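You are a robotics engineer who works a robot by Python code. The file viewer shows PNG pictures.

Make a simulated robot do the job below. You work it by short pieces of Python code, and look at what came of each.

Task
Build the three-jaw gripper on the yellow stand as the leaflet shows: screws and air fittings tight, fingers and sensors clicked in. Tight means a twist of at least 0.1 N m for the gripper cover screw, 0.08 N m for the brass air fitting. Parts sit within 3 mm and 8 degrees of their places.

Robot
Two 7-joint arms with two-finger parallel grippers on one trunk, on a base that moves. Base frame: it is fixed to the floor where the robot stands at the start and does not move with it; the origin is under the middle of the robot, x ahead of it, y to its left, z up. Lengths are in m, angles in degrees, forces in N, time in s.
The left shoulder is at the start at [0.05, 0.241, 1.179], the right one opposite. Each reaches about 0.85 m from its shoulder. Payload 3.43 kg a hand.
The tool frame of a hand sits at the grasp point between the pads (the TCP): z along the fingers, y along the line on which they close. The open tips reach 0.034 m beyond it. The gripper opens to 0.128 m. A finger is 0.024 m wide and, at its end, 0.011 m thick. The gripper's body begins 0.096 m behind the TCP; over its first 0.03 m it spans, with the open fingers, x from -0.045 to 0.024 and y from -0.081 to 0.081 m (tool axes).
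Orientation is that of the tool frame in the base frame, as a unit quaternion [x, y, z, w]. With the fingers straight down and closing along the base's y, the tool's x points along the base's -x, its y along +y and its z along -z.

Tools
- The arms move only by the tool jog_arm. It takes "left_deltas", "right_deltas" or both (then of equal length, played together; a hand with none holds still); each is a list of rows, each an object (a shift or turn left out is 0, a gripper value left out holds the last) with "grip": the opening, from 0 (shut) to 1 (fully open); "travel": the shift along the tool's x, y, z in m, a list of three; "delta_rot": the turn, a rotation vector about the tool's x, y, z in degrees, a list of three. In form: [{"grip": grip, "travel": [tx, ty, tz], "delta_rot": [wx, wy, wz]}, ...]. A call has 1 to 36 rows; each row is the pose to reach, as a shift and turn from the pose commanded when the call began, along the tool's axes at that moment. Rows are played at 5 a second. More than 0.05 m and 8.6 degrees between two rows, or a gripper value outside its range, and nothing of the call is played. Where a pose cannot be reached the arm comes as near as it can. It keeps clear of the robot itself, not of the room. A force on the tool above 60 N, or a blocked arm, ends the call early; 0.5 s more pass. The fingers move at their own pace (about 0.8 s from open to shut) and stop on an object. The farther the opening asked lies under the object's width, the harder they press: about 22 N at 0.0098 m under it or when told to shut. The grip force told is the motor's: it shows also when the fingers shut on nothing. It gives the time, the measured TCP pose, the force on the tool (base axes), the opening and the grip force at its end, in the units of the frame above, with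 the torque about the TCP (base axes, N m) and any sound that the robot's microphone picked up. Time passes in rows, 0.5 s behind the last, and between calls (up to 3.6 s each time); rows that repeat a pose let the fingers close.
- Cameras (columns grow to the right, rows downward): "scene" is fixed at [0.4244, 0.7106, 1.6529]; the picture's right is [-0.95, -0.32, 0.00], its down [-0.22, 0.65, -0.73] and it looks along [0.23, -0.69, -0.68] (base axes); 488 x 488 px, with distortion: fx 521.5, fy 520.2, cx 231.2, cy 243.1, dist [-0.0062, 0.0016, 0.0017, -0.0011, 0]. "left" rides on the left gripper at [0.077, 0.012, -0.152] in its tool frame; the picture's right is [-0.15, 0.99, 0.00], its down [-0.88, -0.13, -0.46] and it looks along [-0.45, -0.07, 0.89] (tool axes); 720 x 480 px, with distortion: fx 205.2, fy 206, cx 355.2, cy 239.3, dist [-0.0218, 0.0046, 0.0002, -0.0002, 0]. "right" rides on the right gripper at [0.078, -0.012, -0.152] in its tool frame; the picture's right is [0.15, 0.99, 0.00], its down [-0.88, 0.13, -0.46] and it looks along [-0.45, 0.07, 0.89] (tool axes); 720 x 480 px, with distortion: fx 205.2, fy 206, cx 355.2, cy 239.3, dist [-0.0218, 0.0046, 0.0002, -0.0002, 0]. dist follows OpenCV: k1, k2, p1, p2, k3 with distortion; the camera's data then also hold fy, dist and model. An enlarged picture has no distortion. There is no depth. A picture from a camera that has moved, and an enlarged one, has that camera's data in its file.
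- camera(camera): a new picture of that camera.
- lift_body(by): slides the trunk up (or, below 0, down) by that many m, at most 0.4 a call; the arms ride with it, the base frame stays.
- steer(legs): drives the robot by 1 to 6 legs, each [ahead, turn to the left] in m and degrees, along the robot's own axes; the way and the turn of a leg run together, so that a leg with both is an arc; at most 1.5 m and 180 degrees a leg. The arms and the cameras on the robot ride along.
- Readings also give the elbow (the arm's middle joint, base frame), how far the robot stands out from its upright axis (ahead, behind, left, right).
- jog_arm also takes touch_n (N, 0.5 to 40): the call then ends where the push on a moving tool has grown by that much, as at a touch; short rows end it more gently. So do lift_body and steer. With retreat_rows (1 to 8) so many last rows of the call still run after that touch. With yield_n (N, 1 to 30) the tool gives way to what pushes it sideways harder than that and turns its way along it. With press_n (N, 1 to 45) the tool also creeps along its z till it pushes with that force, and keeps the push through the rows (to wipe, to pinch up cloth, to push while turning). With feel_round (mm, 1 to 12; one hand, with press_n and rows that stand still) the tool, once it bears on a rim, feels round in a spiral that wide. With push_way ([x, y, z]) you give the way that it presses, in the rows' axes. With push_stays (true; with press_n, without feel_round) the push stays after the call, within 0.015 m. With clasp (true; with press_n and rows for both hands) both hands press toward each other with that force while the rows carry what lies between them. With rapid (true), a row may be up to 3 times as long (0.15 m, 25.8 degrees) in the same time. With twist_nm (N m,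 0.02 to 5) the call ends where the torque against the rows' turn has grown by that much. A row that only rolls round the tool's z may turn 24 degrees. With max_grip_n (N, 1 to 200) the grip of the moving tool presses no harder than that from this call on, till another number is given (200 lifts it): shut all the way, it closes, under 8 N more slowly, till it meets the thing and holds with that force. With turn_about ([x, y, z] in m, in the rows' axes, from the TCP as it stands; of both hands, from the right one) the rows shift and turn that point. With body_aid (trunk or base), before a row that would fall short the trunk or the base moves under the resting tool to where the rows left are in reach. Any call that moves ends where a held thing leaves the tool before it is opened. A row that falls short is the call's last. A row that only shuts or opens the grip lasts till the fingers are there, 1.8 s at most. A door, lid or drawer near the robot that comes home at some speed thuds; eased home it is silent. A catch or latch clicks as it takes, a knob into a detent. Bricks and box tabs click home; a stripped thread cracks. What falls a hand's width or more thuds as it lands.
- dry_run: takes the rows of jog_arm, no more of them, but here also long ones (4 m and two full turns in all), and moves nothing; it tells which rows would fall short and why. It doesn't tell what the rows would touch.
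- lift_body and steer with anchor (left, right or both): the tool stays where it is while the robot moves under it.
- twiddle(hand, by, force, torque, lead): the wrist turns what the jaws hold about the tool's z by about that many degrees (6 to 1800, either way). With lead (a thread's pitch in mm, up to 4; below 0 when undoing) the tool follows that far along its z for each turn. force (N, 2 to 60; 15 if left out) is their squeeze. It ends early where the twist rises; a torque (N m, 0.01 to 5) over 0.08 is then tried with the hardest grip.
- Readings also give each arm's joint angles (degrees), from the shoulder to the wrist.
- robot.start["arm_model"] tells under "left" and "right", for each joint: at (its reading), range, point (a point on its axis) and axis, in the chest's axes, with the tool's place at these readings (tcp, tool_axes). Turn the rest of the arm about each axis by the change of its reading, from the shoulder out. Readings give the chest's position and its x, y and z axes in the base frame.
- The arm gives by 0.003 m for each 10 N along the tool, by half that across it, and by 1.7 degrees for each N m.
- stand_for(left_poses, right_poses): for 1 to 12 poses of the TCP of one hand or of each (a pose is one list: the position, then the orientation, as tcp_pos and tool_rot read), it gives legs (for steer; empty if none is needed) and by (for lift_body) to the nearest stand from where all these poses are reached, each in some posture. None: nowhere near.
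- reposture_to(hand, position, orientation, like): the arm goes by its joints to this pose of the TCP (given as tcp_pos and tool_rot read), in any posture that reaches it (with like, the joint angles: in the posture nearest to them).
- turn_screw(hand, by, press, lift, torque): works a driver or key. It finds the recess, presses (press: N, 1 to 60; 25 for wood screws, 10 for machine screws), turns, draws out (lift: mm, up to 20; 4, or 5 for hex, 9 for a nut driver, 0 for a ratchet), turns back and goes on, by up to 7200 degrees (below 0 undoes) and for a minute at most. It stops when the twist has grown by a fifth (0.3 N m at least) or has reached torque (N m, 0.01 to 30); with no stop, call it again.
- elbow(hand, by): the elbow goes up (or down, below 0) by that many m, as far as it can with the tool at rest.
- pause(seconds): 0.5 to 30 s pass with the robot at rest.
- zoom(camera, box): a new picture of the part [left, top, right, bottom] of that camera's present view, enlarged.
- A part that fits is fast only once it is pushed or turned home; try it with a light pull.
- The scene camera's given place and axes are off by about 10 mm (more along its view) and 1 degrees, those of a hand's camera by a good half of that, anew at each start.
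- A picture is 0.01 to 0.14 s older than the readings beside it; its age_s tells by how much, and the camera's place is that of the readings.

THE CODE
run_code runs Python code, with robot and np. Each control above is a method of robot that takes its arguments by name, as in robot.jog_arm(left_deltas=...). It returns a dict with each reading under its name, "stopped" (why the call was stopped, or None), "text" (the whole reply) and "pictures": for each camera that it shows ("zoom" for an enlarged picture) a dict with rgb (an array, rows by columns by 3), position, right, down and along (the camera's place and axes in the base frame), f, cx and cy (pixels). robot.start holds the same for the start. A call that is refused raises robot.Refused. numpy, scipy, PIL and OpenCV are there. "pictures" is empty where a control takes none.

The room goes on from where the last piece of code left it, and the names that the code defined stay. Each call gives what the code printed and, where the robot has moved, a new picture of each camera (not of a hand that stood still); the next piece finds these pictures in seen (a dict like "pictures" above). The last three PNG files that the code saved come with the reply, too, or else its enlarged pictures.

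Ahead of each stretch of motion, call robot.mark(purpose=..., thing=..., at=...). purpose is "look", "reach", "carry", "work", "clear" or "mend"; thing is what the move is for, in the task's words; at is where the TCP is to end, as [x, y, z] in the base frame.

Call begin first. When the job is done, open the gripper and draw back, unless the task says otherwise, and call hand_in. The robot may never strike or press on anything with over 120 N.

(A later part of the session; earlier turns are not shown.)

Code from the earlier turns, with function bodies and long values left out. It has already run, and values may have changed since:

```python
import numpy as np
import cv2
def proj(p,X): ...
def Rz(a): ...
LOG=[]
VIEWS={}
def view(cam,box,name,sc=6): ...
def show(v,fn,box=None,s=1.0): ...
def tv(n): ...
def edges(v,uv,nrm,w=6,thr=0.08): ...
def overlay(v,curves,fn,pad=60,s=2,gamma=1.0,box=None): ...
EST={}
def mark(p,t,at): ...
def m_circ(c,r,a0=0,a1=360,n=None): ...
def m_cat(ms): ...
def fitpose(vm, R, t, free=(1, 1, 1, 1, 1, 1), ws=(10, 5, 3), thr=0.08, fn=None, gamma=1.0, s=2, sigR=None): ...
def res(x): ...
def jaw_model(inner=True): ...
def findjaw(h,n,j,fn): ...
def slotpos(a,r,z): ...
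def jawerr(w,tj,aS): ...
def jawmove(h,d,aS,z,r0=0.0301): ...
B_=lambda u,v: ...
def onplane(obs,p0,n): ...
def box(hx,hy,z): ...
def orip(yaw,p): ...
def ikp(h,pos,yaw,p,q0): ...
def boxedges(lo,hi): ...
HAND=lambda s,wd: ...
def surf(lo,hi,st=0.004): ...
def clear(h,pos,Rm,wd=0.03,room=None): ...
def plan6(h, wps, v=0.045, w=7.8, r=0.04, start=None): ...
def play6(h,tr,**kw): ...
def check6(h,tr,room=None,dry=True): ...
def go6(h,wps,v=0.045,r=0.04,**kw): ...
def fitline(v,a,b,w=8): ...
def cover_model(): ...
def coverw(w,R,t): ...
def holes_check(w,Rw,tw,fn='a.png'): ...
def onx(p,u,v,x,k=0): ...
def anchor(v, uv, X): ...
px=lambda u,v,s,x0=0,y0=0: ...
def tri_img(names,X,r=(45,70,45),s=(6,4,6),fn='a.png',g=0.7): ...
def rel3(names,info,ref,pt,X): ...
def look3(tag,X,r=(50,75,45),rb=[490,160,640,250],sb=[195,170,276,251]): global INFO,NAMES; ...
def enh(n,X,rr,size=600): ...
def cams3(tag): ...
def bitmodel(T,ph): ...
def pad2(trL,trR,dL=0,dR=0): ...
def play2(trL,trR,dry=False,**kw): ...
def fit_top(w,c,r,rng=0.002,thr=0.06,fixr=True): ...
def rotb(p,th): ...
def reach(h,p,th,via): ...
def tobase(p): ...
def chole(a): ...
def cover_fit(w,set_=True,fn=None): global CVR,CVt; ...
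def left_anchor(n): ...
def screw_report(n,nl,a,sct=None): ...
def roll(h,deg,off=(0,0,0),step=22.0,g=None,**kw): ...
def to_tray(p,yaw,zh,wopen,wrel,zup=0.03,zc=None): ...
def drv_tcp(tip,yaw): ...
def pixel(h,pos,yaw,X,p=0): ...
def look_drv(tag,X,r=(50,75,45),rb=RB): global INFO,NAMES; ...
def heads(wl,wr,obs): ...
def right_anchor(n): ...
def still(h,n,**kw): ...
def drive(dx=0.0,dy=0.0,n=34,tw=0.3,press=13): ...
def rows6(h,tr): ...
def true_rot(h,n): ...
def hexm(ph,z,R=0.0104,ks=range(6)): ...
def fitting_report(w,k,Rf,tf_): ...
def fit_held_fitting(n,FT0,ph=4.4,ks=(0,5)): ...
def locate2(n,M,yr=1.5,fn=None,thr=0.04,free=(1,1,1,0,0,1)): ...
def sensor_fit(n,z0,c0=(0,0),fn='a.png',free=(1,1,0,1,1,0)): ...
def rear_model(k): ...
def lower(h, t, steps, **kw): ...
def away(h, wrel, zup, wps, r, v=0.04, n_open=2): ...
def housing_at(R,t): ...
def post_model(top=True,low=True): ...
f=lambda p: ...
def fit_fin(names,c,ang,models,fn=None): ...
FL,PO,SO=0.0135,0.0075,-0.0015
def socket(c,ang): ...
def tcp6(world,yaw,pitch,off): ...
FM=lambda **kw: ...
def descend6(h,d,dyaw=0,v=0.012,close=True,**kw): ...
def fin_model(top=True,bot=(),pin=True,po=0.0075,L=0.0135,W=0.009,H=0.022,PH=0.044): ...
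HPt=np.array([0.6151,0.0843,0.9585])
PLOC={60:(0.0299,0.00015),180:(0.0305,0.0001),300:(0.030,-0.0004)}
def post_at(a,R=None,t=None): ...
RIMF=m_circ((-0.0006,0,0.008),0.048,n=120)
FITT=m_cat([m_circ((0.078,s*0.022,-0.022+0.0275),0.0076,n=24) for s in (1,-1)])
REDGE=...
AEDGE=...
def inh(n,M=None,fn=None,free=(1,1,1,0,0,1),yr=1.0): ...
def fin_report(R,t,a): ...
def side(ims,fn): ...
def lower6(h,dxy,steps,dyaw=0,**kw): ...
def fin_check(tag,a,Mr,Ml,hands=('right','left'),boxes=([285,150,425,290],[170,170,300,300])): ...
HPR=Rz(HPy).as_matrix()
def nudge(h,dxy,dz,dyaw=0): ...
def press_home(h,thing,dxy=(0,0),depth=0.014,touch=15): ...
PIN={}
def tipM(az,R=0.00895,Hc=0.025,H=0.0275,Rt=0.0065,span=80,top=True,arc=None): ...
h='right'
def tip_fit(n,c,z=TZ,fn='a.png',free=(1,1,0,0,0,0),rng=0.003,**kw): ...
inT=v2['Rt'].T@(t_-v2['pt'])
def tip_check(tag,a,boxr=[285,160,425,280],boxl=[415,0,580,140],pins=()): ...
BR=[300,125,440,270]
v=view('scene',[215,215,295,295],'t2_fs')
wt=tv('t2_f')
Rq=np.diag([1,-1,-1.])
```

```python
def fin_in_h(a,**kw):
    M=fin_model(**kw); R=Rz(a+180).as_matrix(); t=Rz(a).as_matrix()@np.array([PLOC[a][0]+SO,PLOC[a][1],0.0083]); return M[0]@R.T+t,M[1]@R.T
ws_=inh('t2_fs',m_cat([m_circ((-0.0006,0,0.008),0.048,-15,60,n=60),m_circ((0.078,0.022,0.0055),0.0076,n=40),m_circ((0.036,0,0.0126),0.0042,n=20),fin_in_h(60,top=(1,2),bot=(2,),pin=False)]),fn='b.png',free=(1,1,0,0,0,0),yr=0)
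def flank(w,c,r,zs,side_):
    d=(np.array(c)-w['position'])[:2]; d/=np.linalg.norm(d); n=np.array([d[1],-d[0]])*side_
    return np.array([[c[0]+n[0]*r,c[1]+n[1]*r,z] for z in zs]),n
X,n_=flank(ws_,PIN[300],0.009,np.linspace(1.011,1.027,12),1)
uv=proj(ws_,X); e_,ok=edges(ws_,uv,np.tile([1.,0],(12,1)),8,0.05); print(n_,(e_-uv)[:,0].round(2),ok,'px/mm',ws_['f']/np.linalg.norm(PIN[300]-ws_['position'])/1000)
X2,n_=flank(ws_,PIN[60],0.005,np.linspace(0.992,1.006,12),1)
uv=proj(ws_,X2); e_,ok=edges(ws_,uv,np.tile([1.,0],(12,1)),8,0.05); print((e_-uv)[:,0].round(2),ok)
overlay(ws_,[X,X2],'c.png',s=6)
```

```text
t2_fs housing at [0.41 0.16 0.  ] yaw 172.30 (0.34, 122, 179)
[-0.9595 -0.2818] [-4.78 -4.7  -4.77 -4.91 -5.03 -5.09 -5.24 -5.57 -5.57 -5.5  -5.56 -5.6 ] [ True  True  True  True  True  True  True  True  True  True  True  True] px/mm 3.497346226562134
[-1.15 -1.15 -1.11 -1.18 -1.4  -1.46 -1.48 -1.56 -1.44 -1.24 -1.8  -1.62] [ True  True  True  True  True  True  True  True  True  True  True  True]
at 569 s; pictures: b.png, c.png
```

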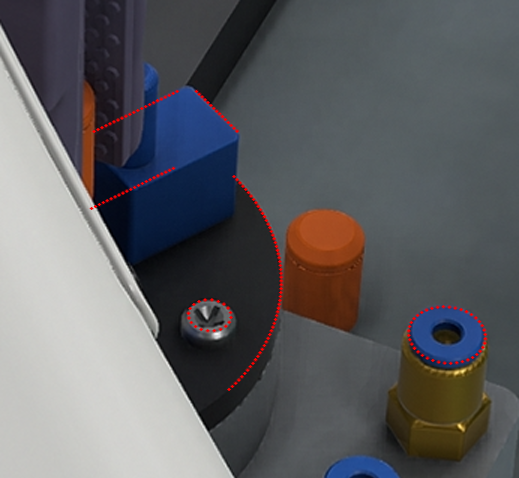

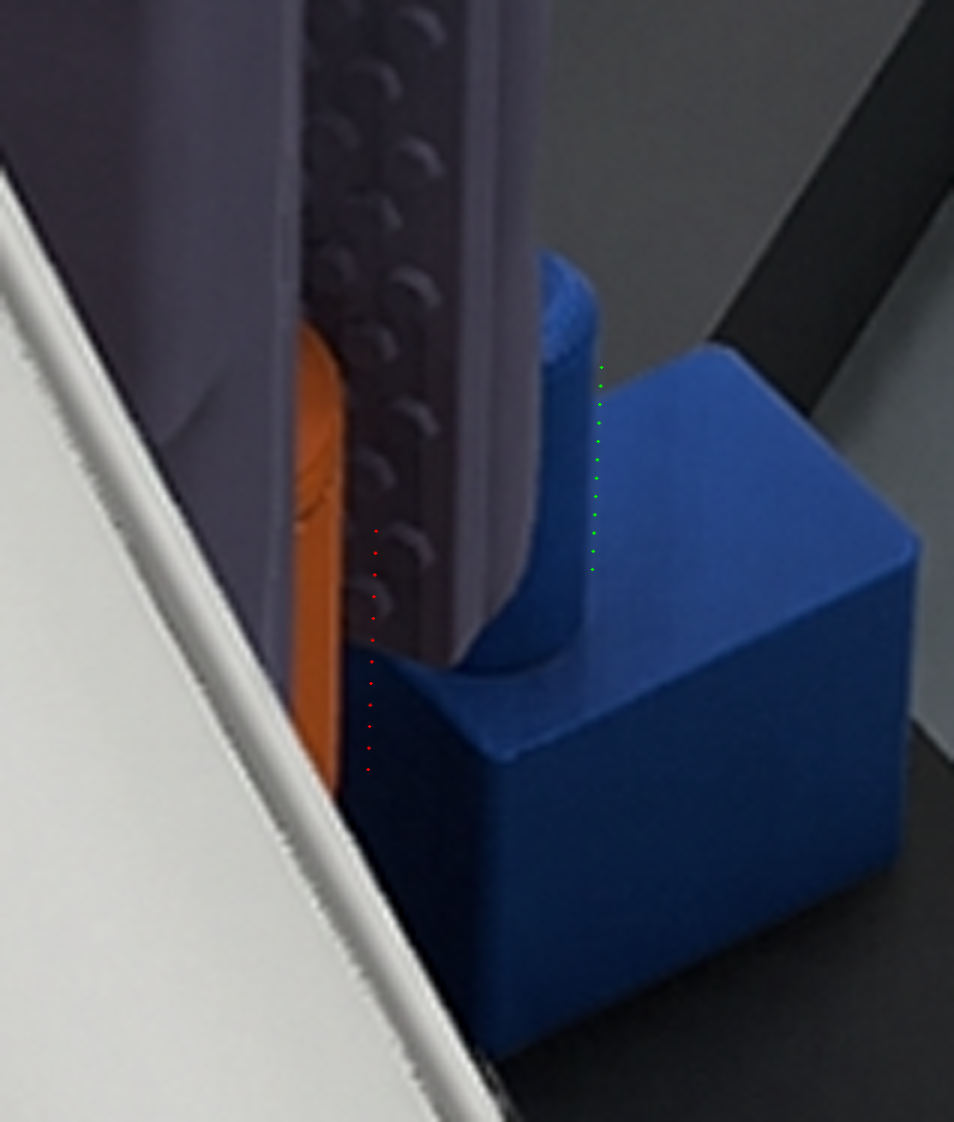

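```python
inT=np.array([-0.0006,0.0,0.0386]); inR=np.diag([1,-1,-1.])
e=EST[h]
mark('mend','orange tip',e[:3]+[-0.0015,0,-0.02])
rows=[(0.5,0.0),(1,0.0003),(1,0.001),(1,0.002),(1,0.0035),(1,0.0055),(1,0.008),(1,0.011),(1,0.014),(1,0.0165)]
r=play6(h,np.array([[e[0]-0.0015*f_,e[1],e[2]-d_,e[3],0,-1.0*(1-f_)] for f_,d_ in rows]),touch_n=7)
def flank_check(tag,a,zs):
    view('scene',[215,215,295,295],tag)
    w=inh(tag,m_cat([m_circ((-0.0006,0,0.008),0.048,-15,60,n=60),m_circ((0.078,0.022,0.0055),0.0076,n=40),m_circ((0.036,0,0.0126),0.0042,n=20)]),free=(1,1,0,0,0,0),yr=0)
    X,n_=flank(w,PIN[a],0.009,zs,1); uv=proj(w,X); e_,ok=edges(w,uv,np.tile([1.,0],(len(zs),1)),8,0.05); print('flank px',(e_-uv)[:,0].round(1))
    overlay(w,[X],'c.png',s=6); return w
wr,wl,R3,t3=tip_check('t2_g',300,boxr=BR,pins=(60,180))
w_=flank_check('t2_gs',300,np.linspace(t3[2]+0.006,t3[2]+0.022,10))
```

```text
t 571.4 | stopped: stopped in row 8 (right hand): the force on the tool changed by as much as was asked; the commanded pose now lies on the row's line, as far along as the tool got
  right tcp [0.6088, 0.1042, 1.0482] yaw 172.32 tilt [-0.12 -0.11] est [   0.6093    0.1044    1.0476 -187.5   ] F [-0.9, -0.8, 2.2] T [-0.05, 0.02, -0.04] w 0.0172 gf 21.7 q [109.9, -10.4, -88.1, 80.5, -70.3, 91.6, 97.5]
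  >> right joints allow a turn about the tool's z of: [80.0, -270.0]
  >> stopped in row 8 (right hand): the force on the tool changed by as much as was asked; the commanded pose now lies on the row's line, as far along as the tool got
t2_g housing at [-0.49  0.66  1.14] yaw 172.35 (0.32, 249, 483)
t2_go housing at [-0.88 -0.05  1.37] yaw 172.33 (0.23, 286, 483)
in-hand: tip - pin [ 1.49  0.5  -2.16] lean [0.16 0.18]
refit:   tip - pin [ 1.46  0.43 -2.16] lean [-0.99  0.4 ] (0.33, 94, 104)
t2_gs housing at [0.42 0.13 0.  ] yaw 172.30 (0.26, 93, 120)
flank px [-5.8 -5.9 -6.  -6.2 -6.2 -6.4 -6.3 -6.  -6.2 -6.2]
at 571 s; pictures: scene, a.png, c.png
```

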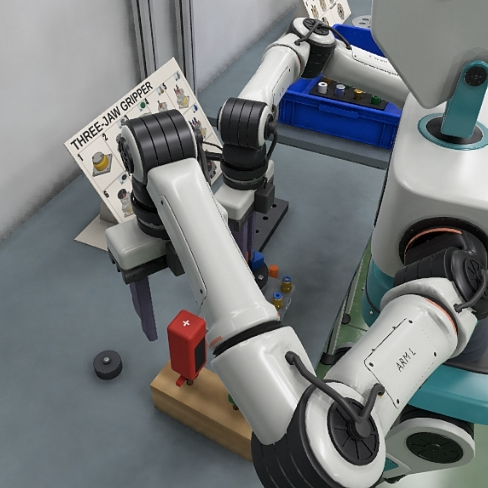

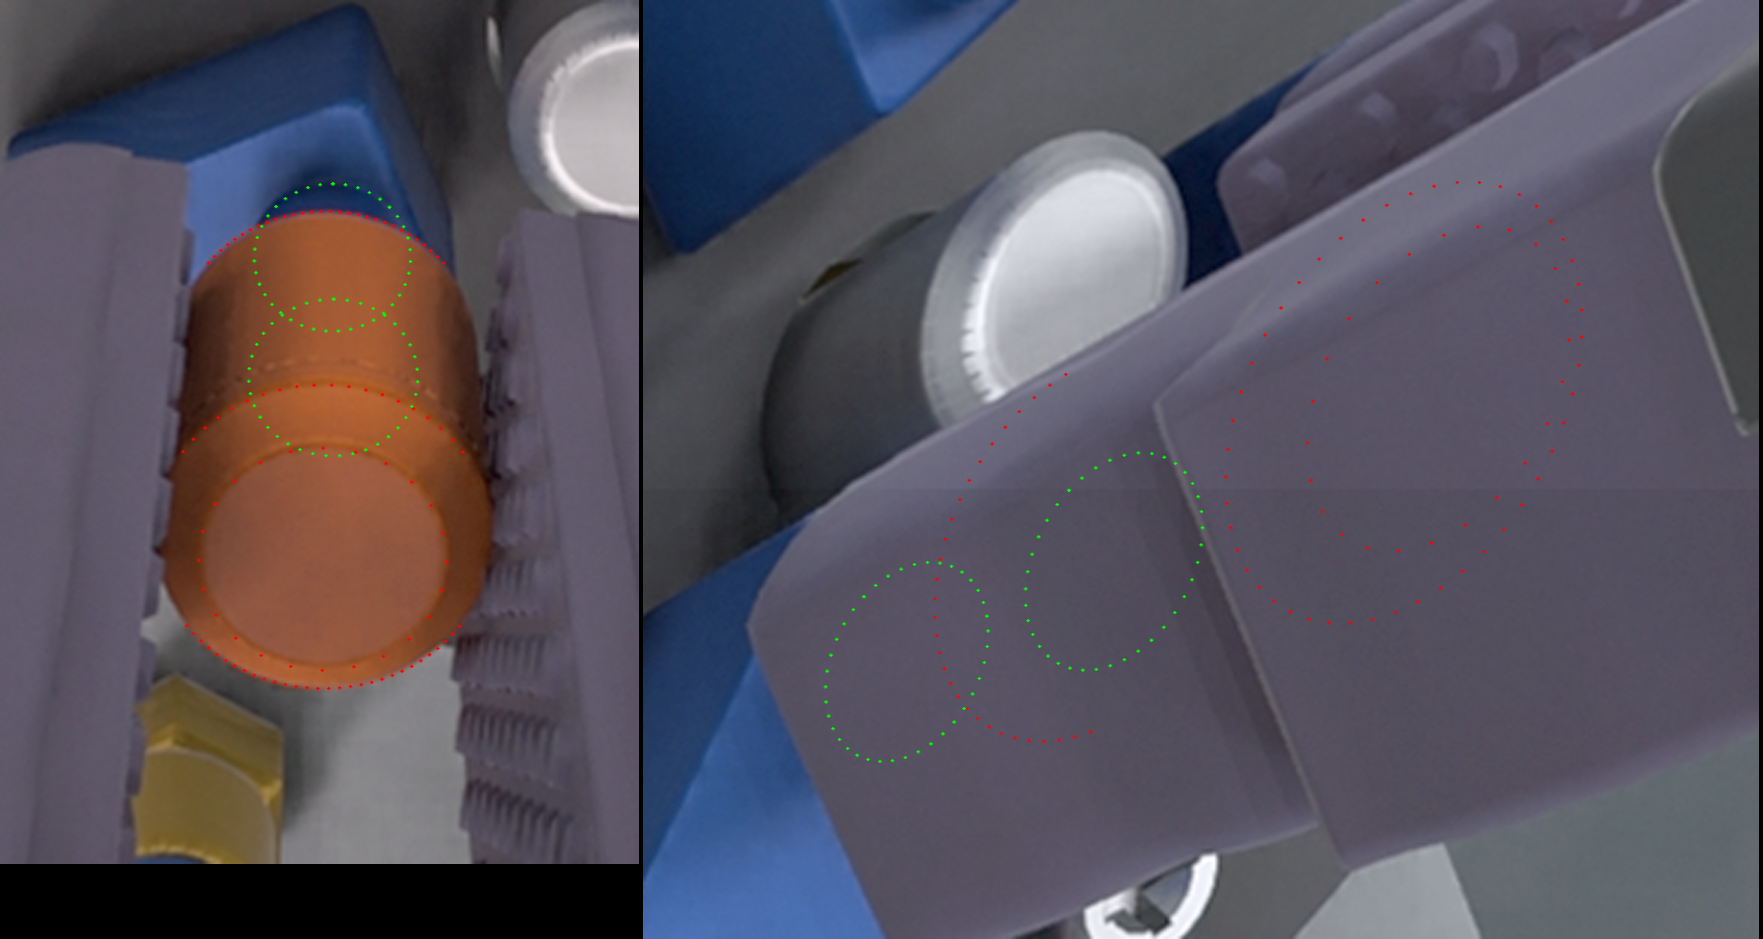

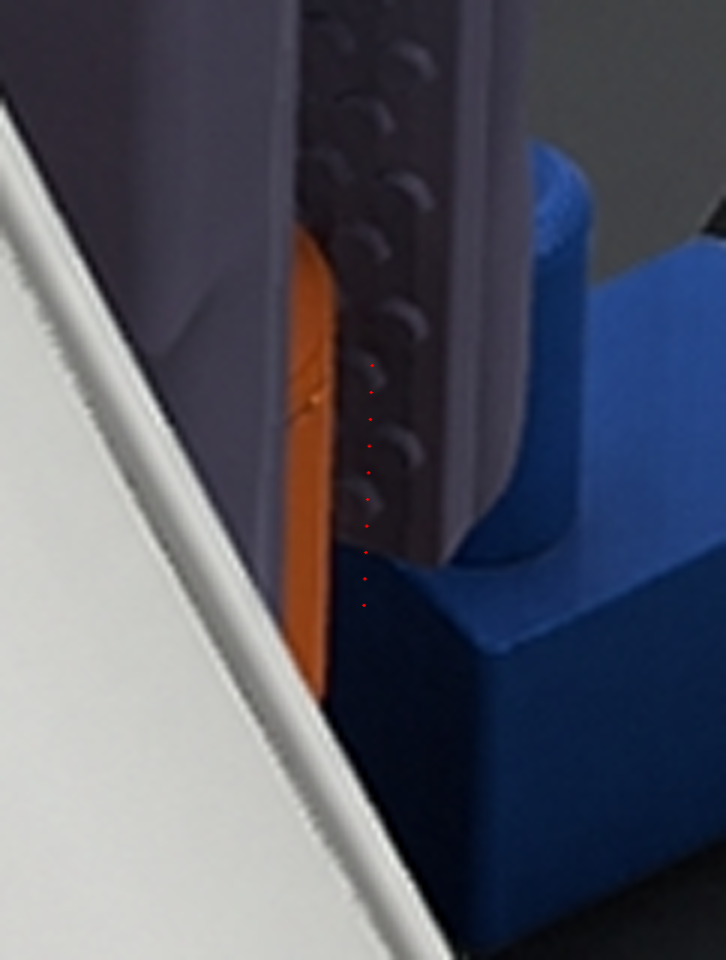

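```python
def reg(a,b,box):
    A_=cv2.cvtColor(VIEWS[a]['rgb'],cv2.COLOR_RGB2GRAY).astype(np.float32)[box[1]:box[3],box[0]:box[2]]; B_=cv2.cvtColor(VIEWS[b]['rgb'],cv2.COLOR_RGB2GRAY).astype(np.float32)[box[1]:box[3],box[0]:box[2]]
    Wm=np.eye(2,3,dtype=np.float32); cc,Wm=cv2.findTransformECC(A_,B_,Wm,cv2.MOTION_TRANSLATION,(3,100,1e-6),None,3); return Wm[:,2].round(2),round(cc,3)
show(VIEWS['t2_go'],'a.png',s=1.8)
for n in ('t2_c','t2_d','t2_e','t2_f','t2_g'):
    w=inh(n+'o',m_cat([RIMF,FITT,AEDGE,REDGE]))
    M=fin_model(top=(0,1),bot=(0,1),pin=False)
    R0_=HPR@Rz(300+180).as_matrix(); t0=HPt+HPR@Rz(300).as_matrix()@np.array([PLOC[300][0]+SO,PLOC[300][1],0.0083])
    Mt=fin_model(top=(0,1,2),pin=False); Mb=fin_model(top=(),bot=(0,1),pin=False)
    Ra,ta,q=fitpose([(w,Mt)],R0_,t0,free=(1,1,0,0,0,0),ws=(4,3),thr=0.04); Rb,tb,q2=fitpose([(w,Mb)],R0_,t0,free=(1,1,0,0,0,0),ws=(4,3),thr=0.04)
    print('   top',((ta-t0)*1000).round(2),q,'bottom',((tb-t0)*1000).round(2),q2)
overlay(w,[Mt[0]@Ra.T+ta,Mb[0]@Rb.T+tb],'b.png',s=4)
```

```text
t2_co housing at [-0.83  0.13  1.21] yaw 172.36 (0.24, 270, 395)
   top [-0.17  0.51  0.  ] (0.34, 37, 59) bottom [ 0.07 -0.41  0.  ] (0.12, 37, 37)
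t2_do housing at [-0.75 -0.02  1.03] yaw 172.36 (0.21, 261, 395)
numpy/_core/fromnumeric.py:3860: RuntimeWarning: Mean of empty slice.
  return _methods._mean(a, axis=axis, dtype=dtype,
numpy/_core/_methods.py:144: RuntimeWarning: invalid value encountered in scalar divide
  ret = ret.dtype.type(ret / rcount)
   top [ 206.79 -504.2     0.  ] (nan, 0, 59) bottom [ 0.09 -0.4   0.  ] (0.12, 37, 37)
t2_eo housing at [-0.9   0.01  1.22] yaw 172.36 (0.22, 258, 395)
   top [-0.17  0.38  0.  ] (0.26, 28, 59) bottom [ 0.12 -0.38  0.  ] (0.23, 37, 37)
t2_fo housing at [-0.74  0.02  1.14] yaw 172.35 (0.21, 257, 395)
   top [-0.06  0.56  0.  ] (0.19, 27, 59) bottom [ 0.17 -0.34  0.  ] (0.14, 37, 37)
t2_go housing at [-0.91 -0.08  1.28] yaw 172.34 (0.22, 256, 395)
   top [ 186.33 -454.15    0.  ] (nan, 0, 59) bottom [ 0.32 -0.19  0.  ] (0.18, 37, 37)
at 571 s; pictures: a.png, b.png
```

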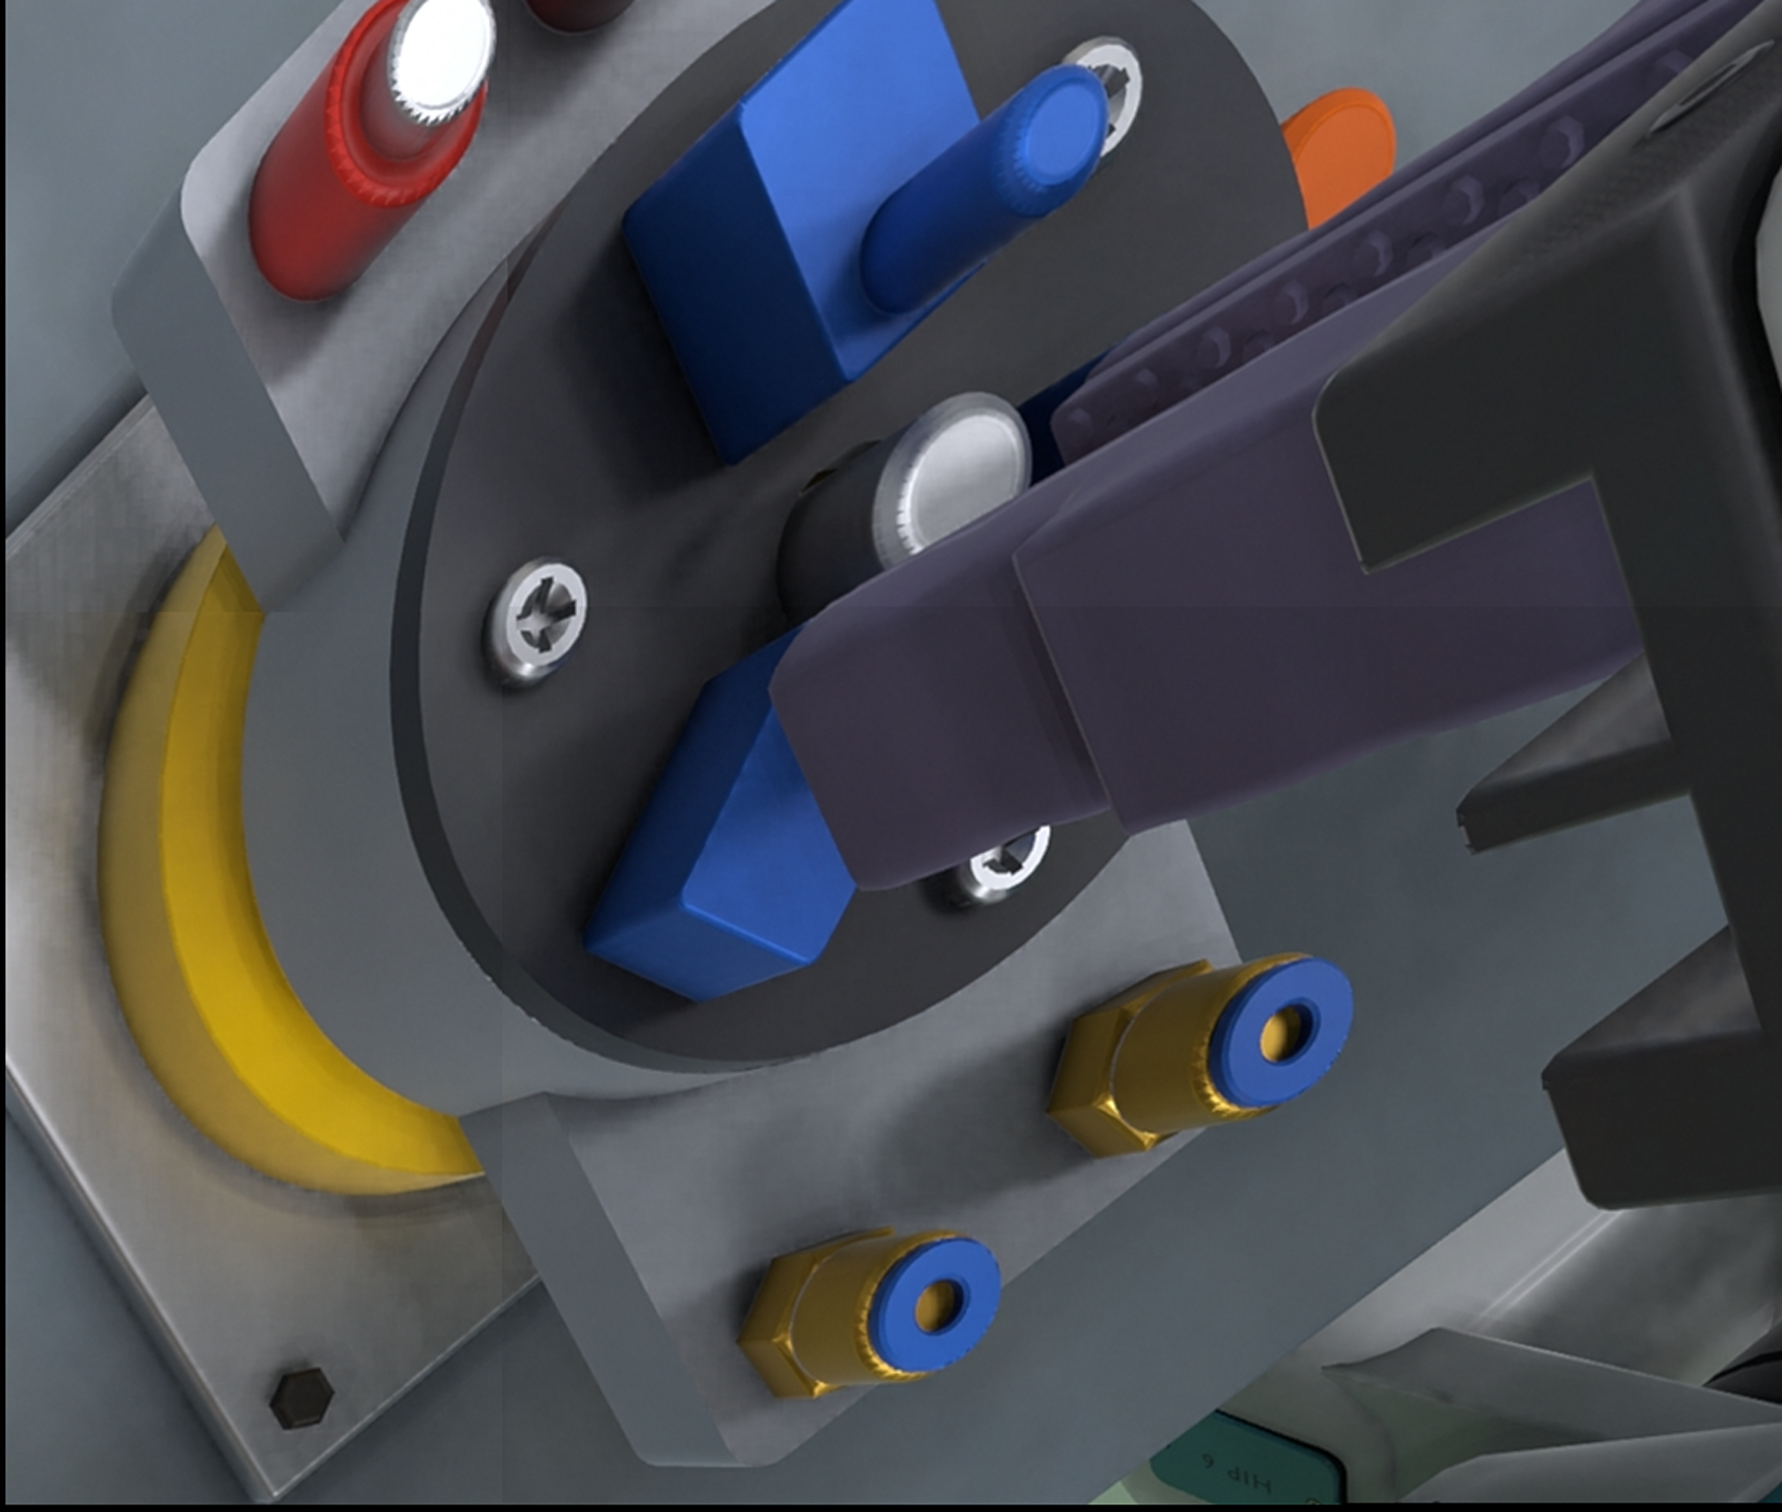

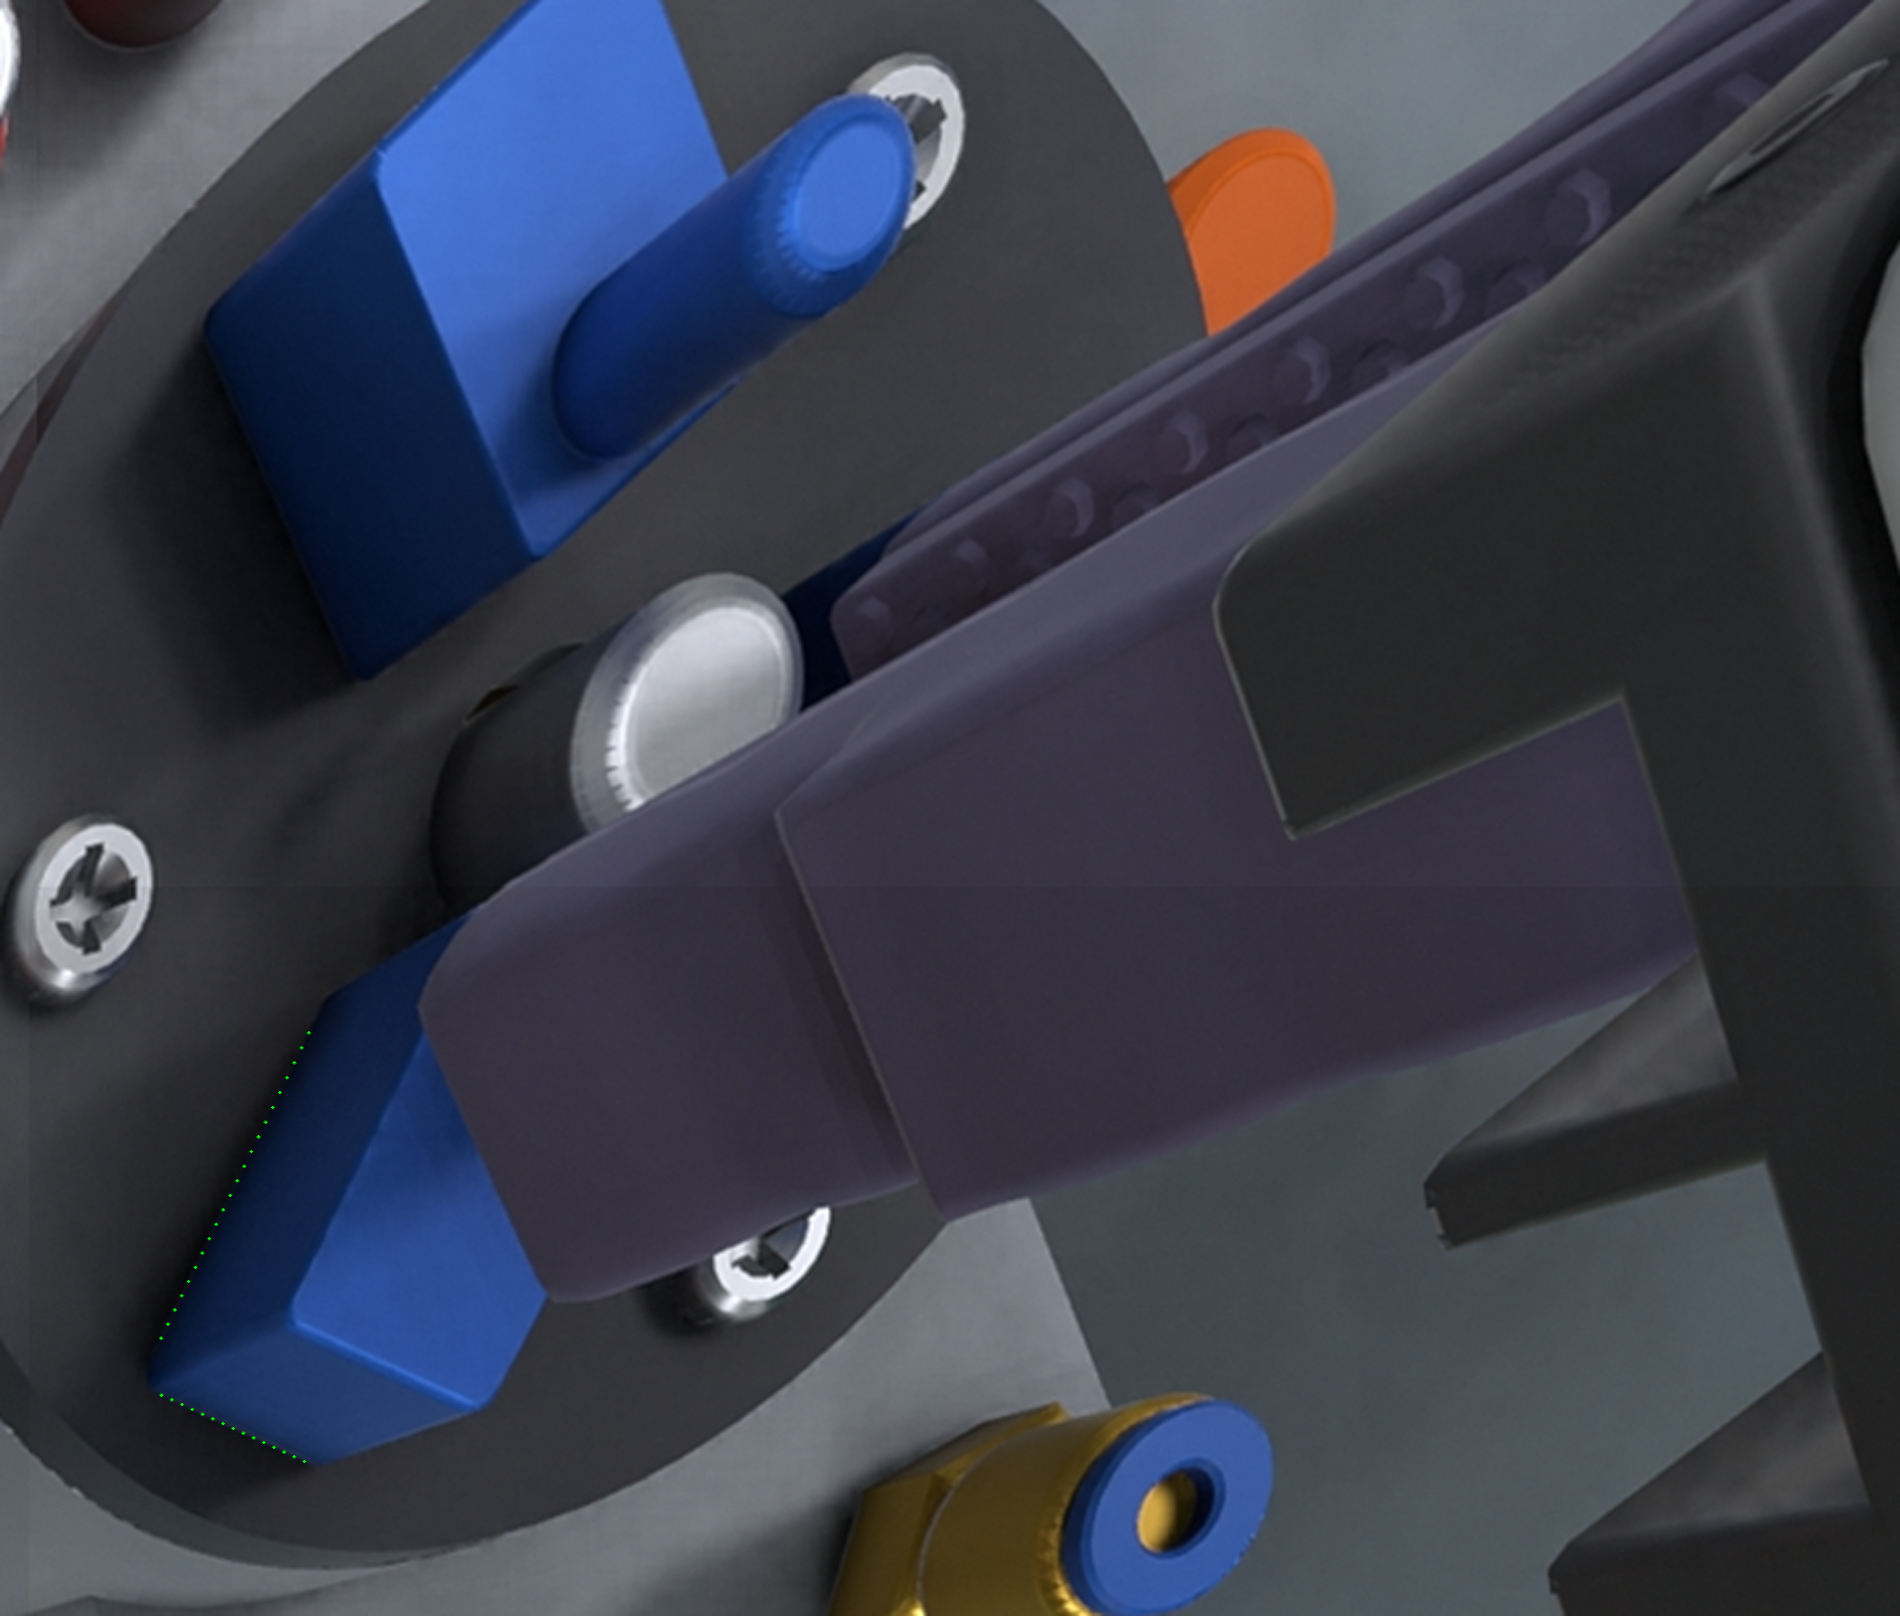

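```python
mark('mend','orange tip',EST[h][:3]+[-0.0012,-0.0004,0.002])
r=nudge(h,(-0.0012,-0.0004),-0.002)
wr,wl,R3,t3=tip_check('t2_h',300,boxr=BR,pins=(60,180))
w_=flank_check('t2_hs',300,np.linspace(t3[2]+0.006,t3[2]+0.022,10))
```

```text
t 572.5 | stopped: None
  right tcp [0.6079, 0.1041, 1.0503] yaw 172.32 tilt [-0.12 -0.11] est [   0.6081    0.104     1.0496 -187.5   ] F [0.4, 0.1, -0.2] T [0.01, -0.02, 0.03] w 0.0172 gf 22.4 q [110.1, -10.3, -87.9, 80.9, -70.1, 91.7, 97.8]
  >> right joints allow a turn about the tool's z of: [80.0, -270.0]
t2_h housing at [-0.36  0.58  1.83] yaw 172.35 (0.33, 258, 483)
t2_ho housing at [-0.83  0.04  1.12] yaw 172.36 (0.25, 289, 483)
in-hand: tip - pin [-0.09 -0.15 -0.61] lean [0.16 0.12]
refit:   tip - pin [-0.13 -0.17 -0.61] lean [-0.94  0.31] (0.32, 95, 104)
t2_hs housing at [0.41 0.13 0.  ] yaw 172.30 (0.28, 91, 120)
flank px [ 0.1  0.1  0.  -0.  -0.3  0.2  0.   0.1 -0.1 -0.1]
at 573 s; pictures: scene, a.png, c.png
```

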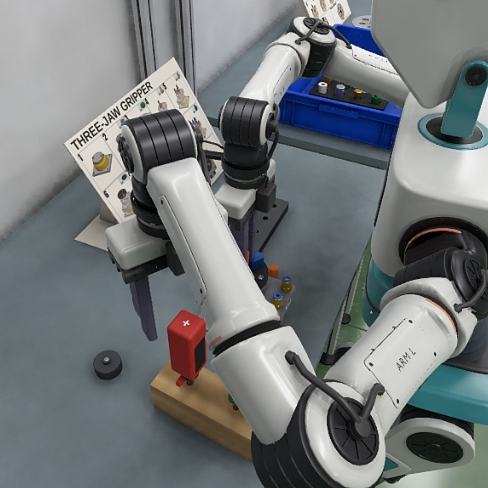

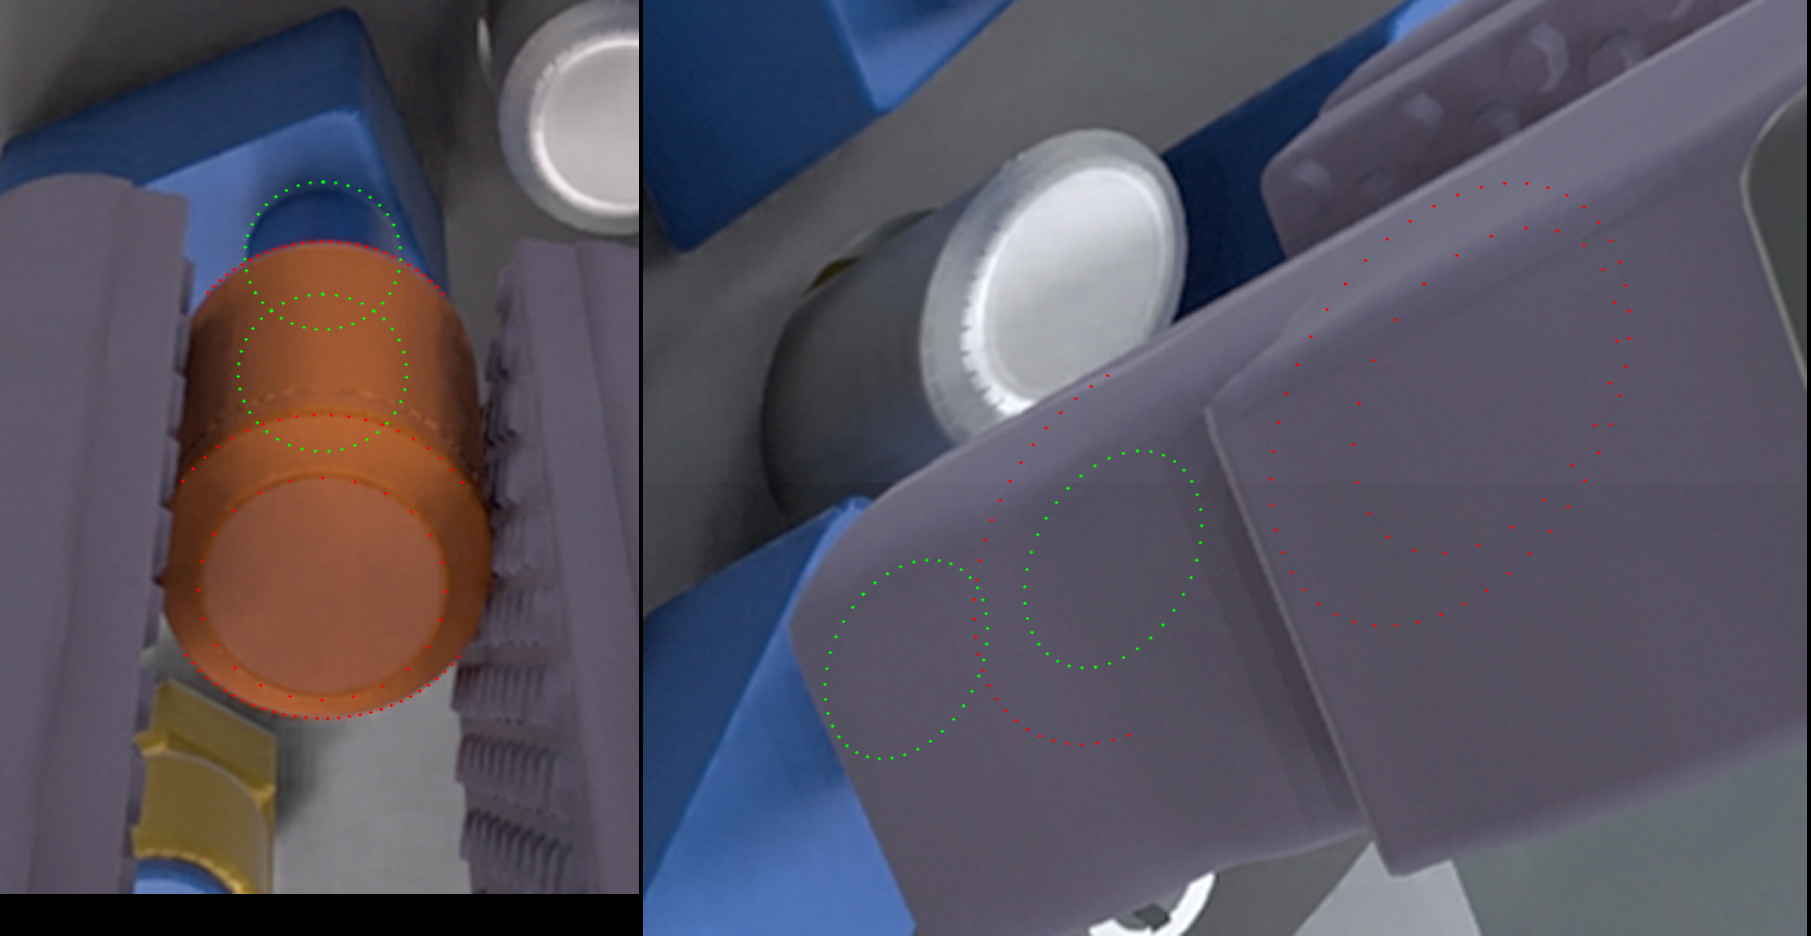

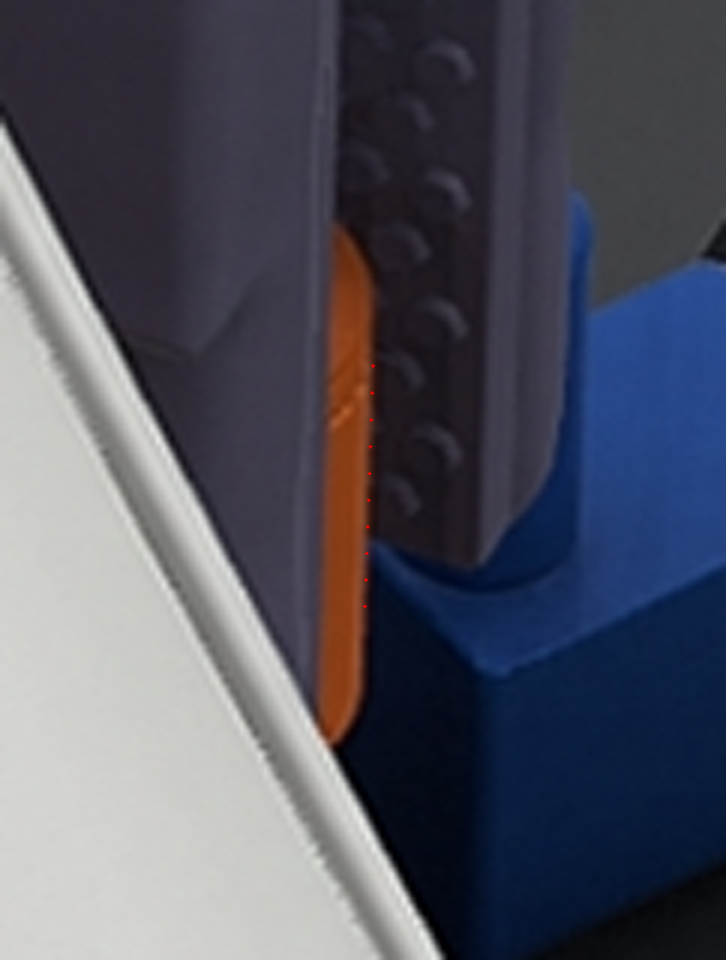

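```python
mark('work','orange tip',EST[h][:3]+[-0.0004,0,-0.0215])
r=lower6(h,(-0.0004,0.0),[0.0008,0.0018,0.003,0.0045,0.0065,0.009,0.012,0.015,0.0175,0.019],touch_n=6)
wr,wl,R3,t3=tip_check('t2_i',300,boxr=BR,pins=(60,180))
w_=flank_check('t2_is',300,np.linspace(t3[2]+0.006,t3[2]+0.022,10))
```

```text
t 574.8 | stopped: None
  right tcp [0.6069, 0.1033, 1.0306] yaw 172.32 tilt [-0.12 -0.11] est [   0.6077    0.104     1.0306 -187.5   ] F [-0.1, 0.4, -0.2] T [-0.03, 0.02, 0.01] w 0.0172 gf 21.8 q [108.5, -10.2, -89.6, 82.3, -71.5, 89.7, 98.5]
  >> right joints allow a turn about the tool's z of: [80.0, -270.0]
t2_i housing at [-0.33  0.08  1.1 ] yaw 172.34 (0.34, 237, 483)
t2_io housing at [-0.75  0.1   1.12] yaw 172.34 (0.25, 282, 483)
in-hand: tip - pin [ -0.76  -0.1  -19.56] lean [0.11 0.19]
refit:   tip - pin [ -0.78  -0.05 -19.56] lean [-1.05  0.11] (0.23, 95, 104)
t2_is housing at [0.42 0.12 0.  ] yaw 172.30 (0.25, 92, 120)
flank px [ 8.7  5.4  2.8  0.7 -2.1 -5.  -7.2  2.   1.7  1.7]
at 575 s; pictures: scene, right, a.png, c.png
```

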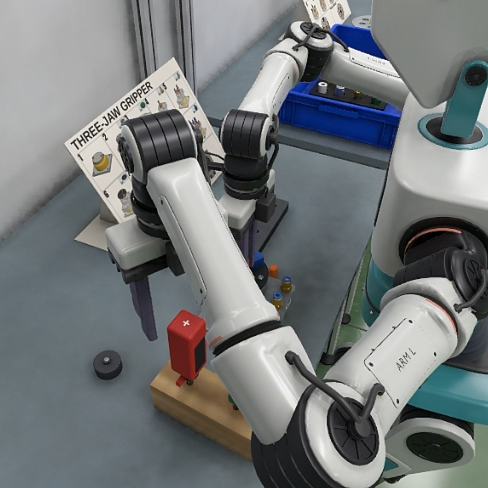

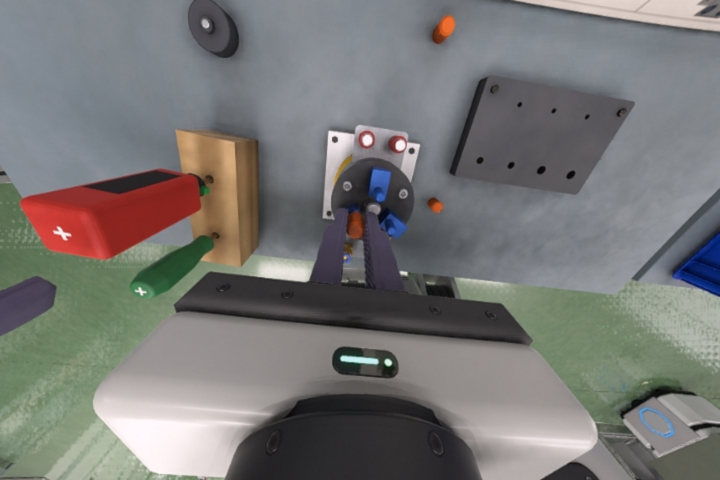

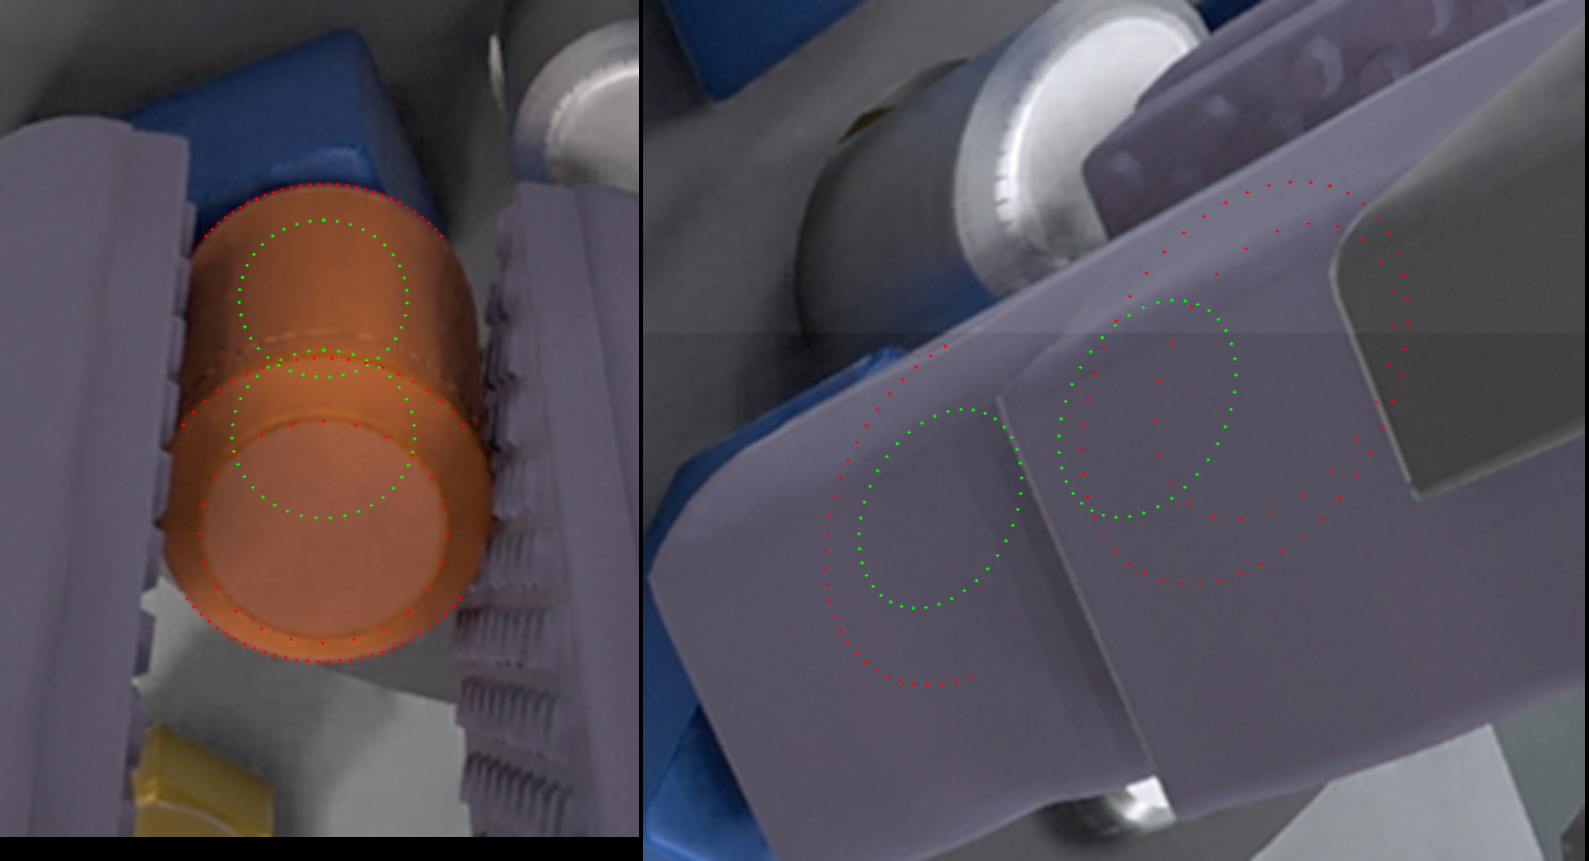

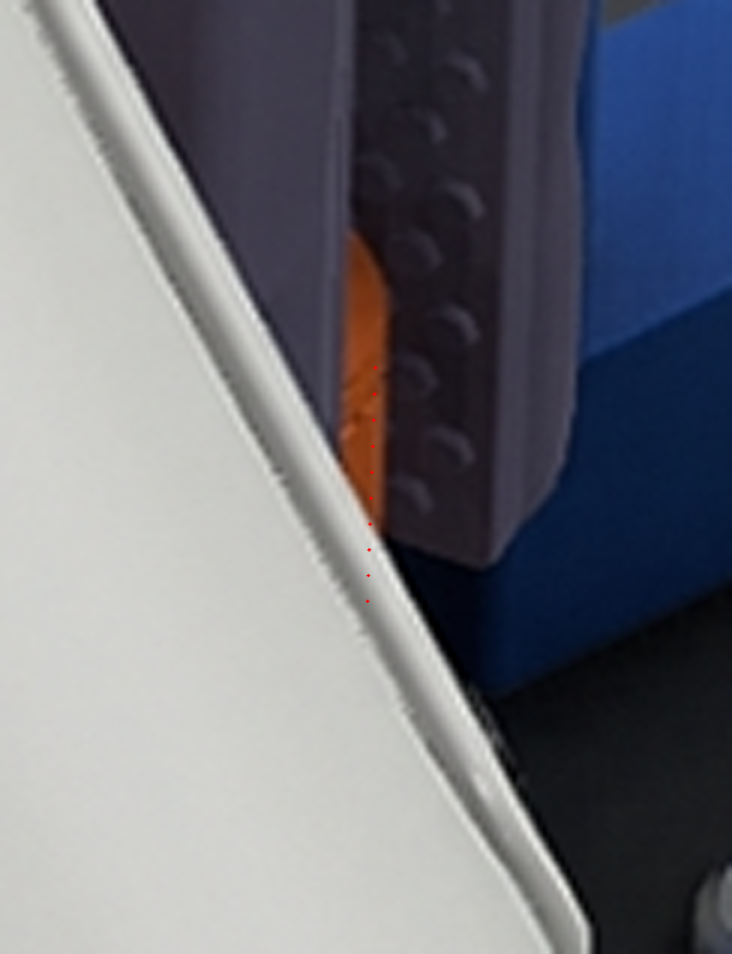

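```python
r=press_home(h,'orange tip',(0.0004,0),depth=0.013,touch=14)
wr,wl,R3,t3=tip_check('t2_j',300,boxr=BR,pins=(60,180))
```

```text
t 577.1 | stopped: stopped in row 9 (right hand): the force on the tool changed by as much as was asked; the commanded pose now lies on the row's line, as far along as the tool got
  right tcp [0.6061, 0.1039, 1.0282] yaw 172.32 tilt [-0.12 -0.11] est [   0.6081    0.104     1.0282 -187.5   ] F [0.1, 0.1, 0.7] T [0.0, -0.03, 0.02] w 0.0172 gf 21.3 q [108.3, -10.2, -89.8, 82.5, -71.7, 89.4, 98.5]
  >> right joints allow a turn about the tool's z of: [80.0, -270.0]
  >> stopped in row 9 (right hand): the force on the tool changed by as much as was asked; the commanded pose now lies on the row's line, as far along as the tool got
t2_j housing at [-0.62  0.87  1.47] yaw 172.33 (0.34, 262, 483)
t2_jo housing at [-0.84  0.01  1.28] yaw 172.33 (0.27, 279, 483)
in-hand: tip - pin [ -0.58   0.01 -22.34] lean [0.16 0.12]
refit:   tip - pin [ -0.61   0.05 -22.34] lean [-0.98  0.07] (0.19, 94, 104)
at 577 s; pictures: scene, a.png
```

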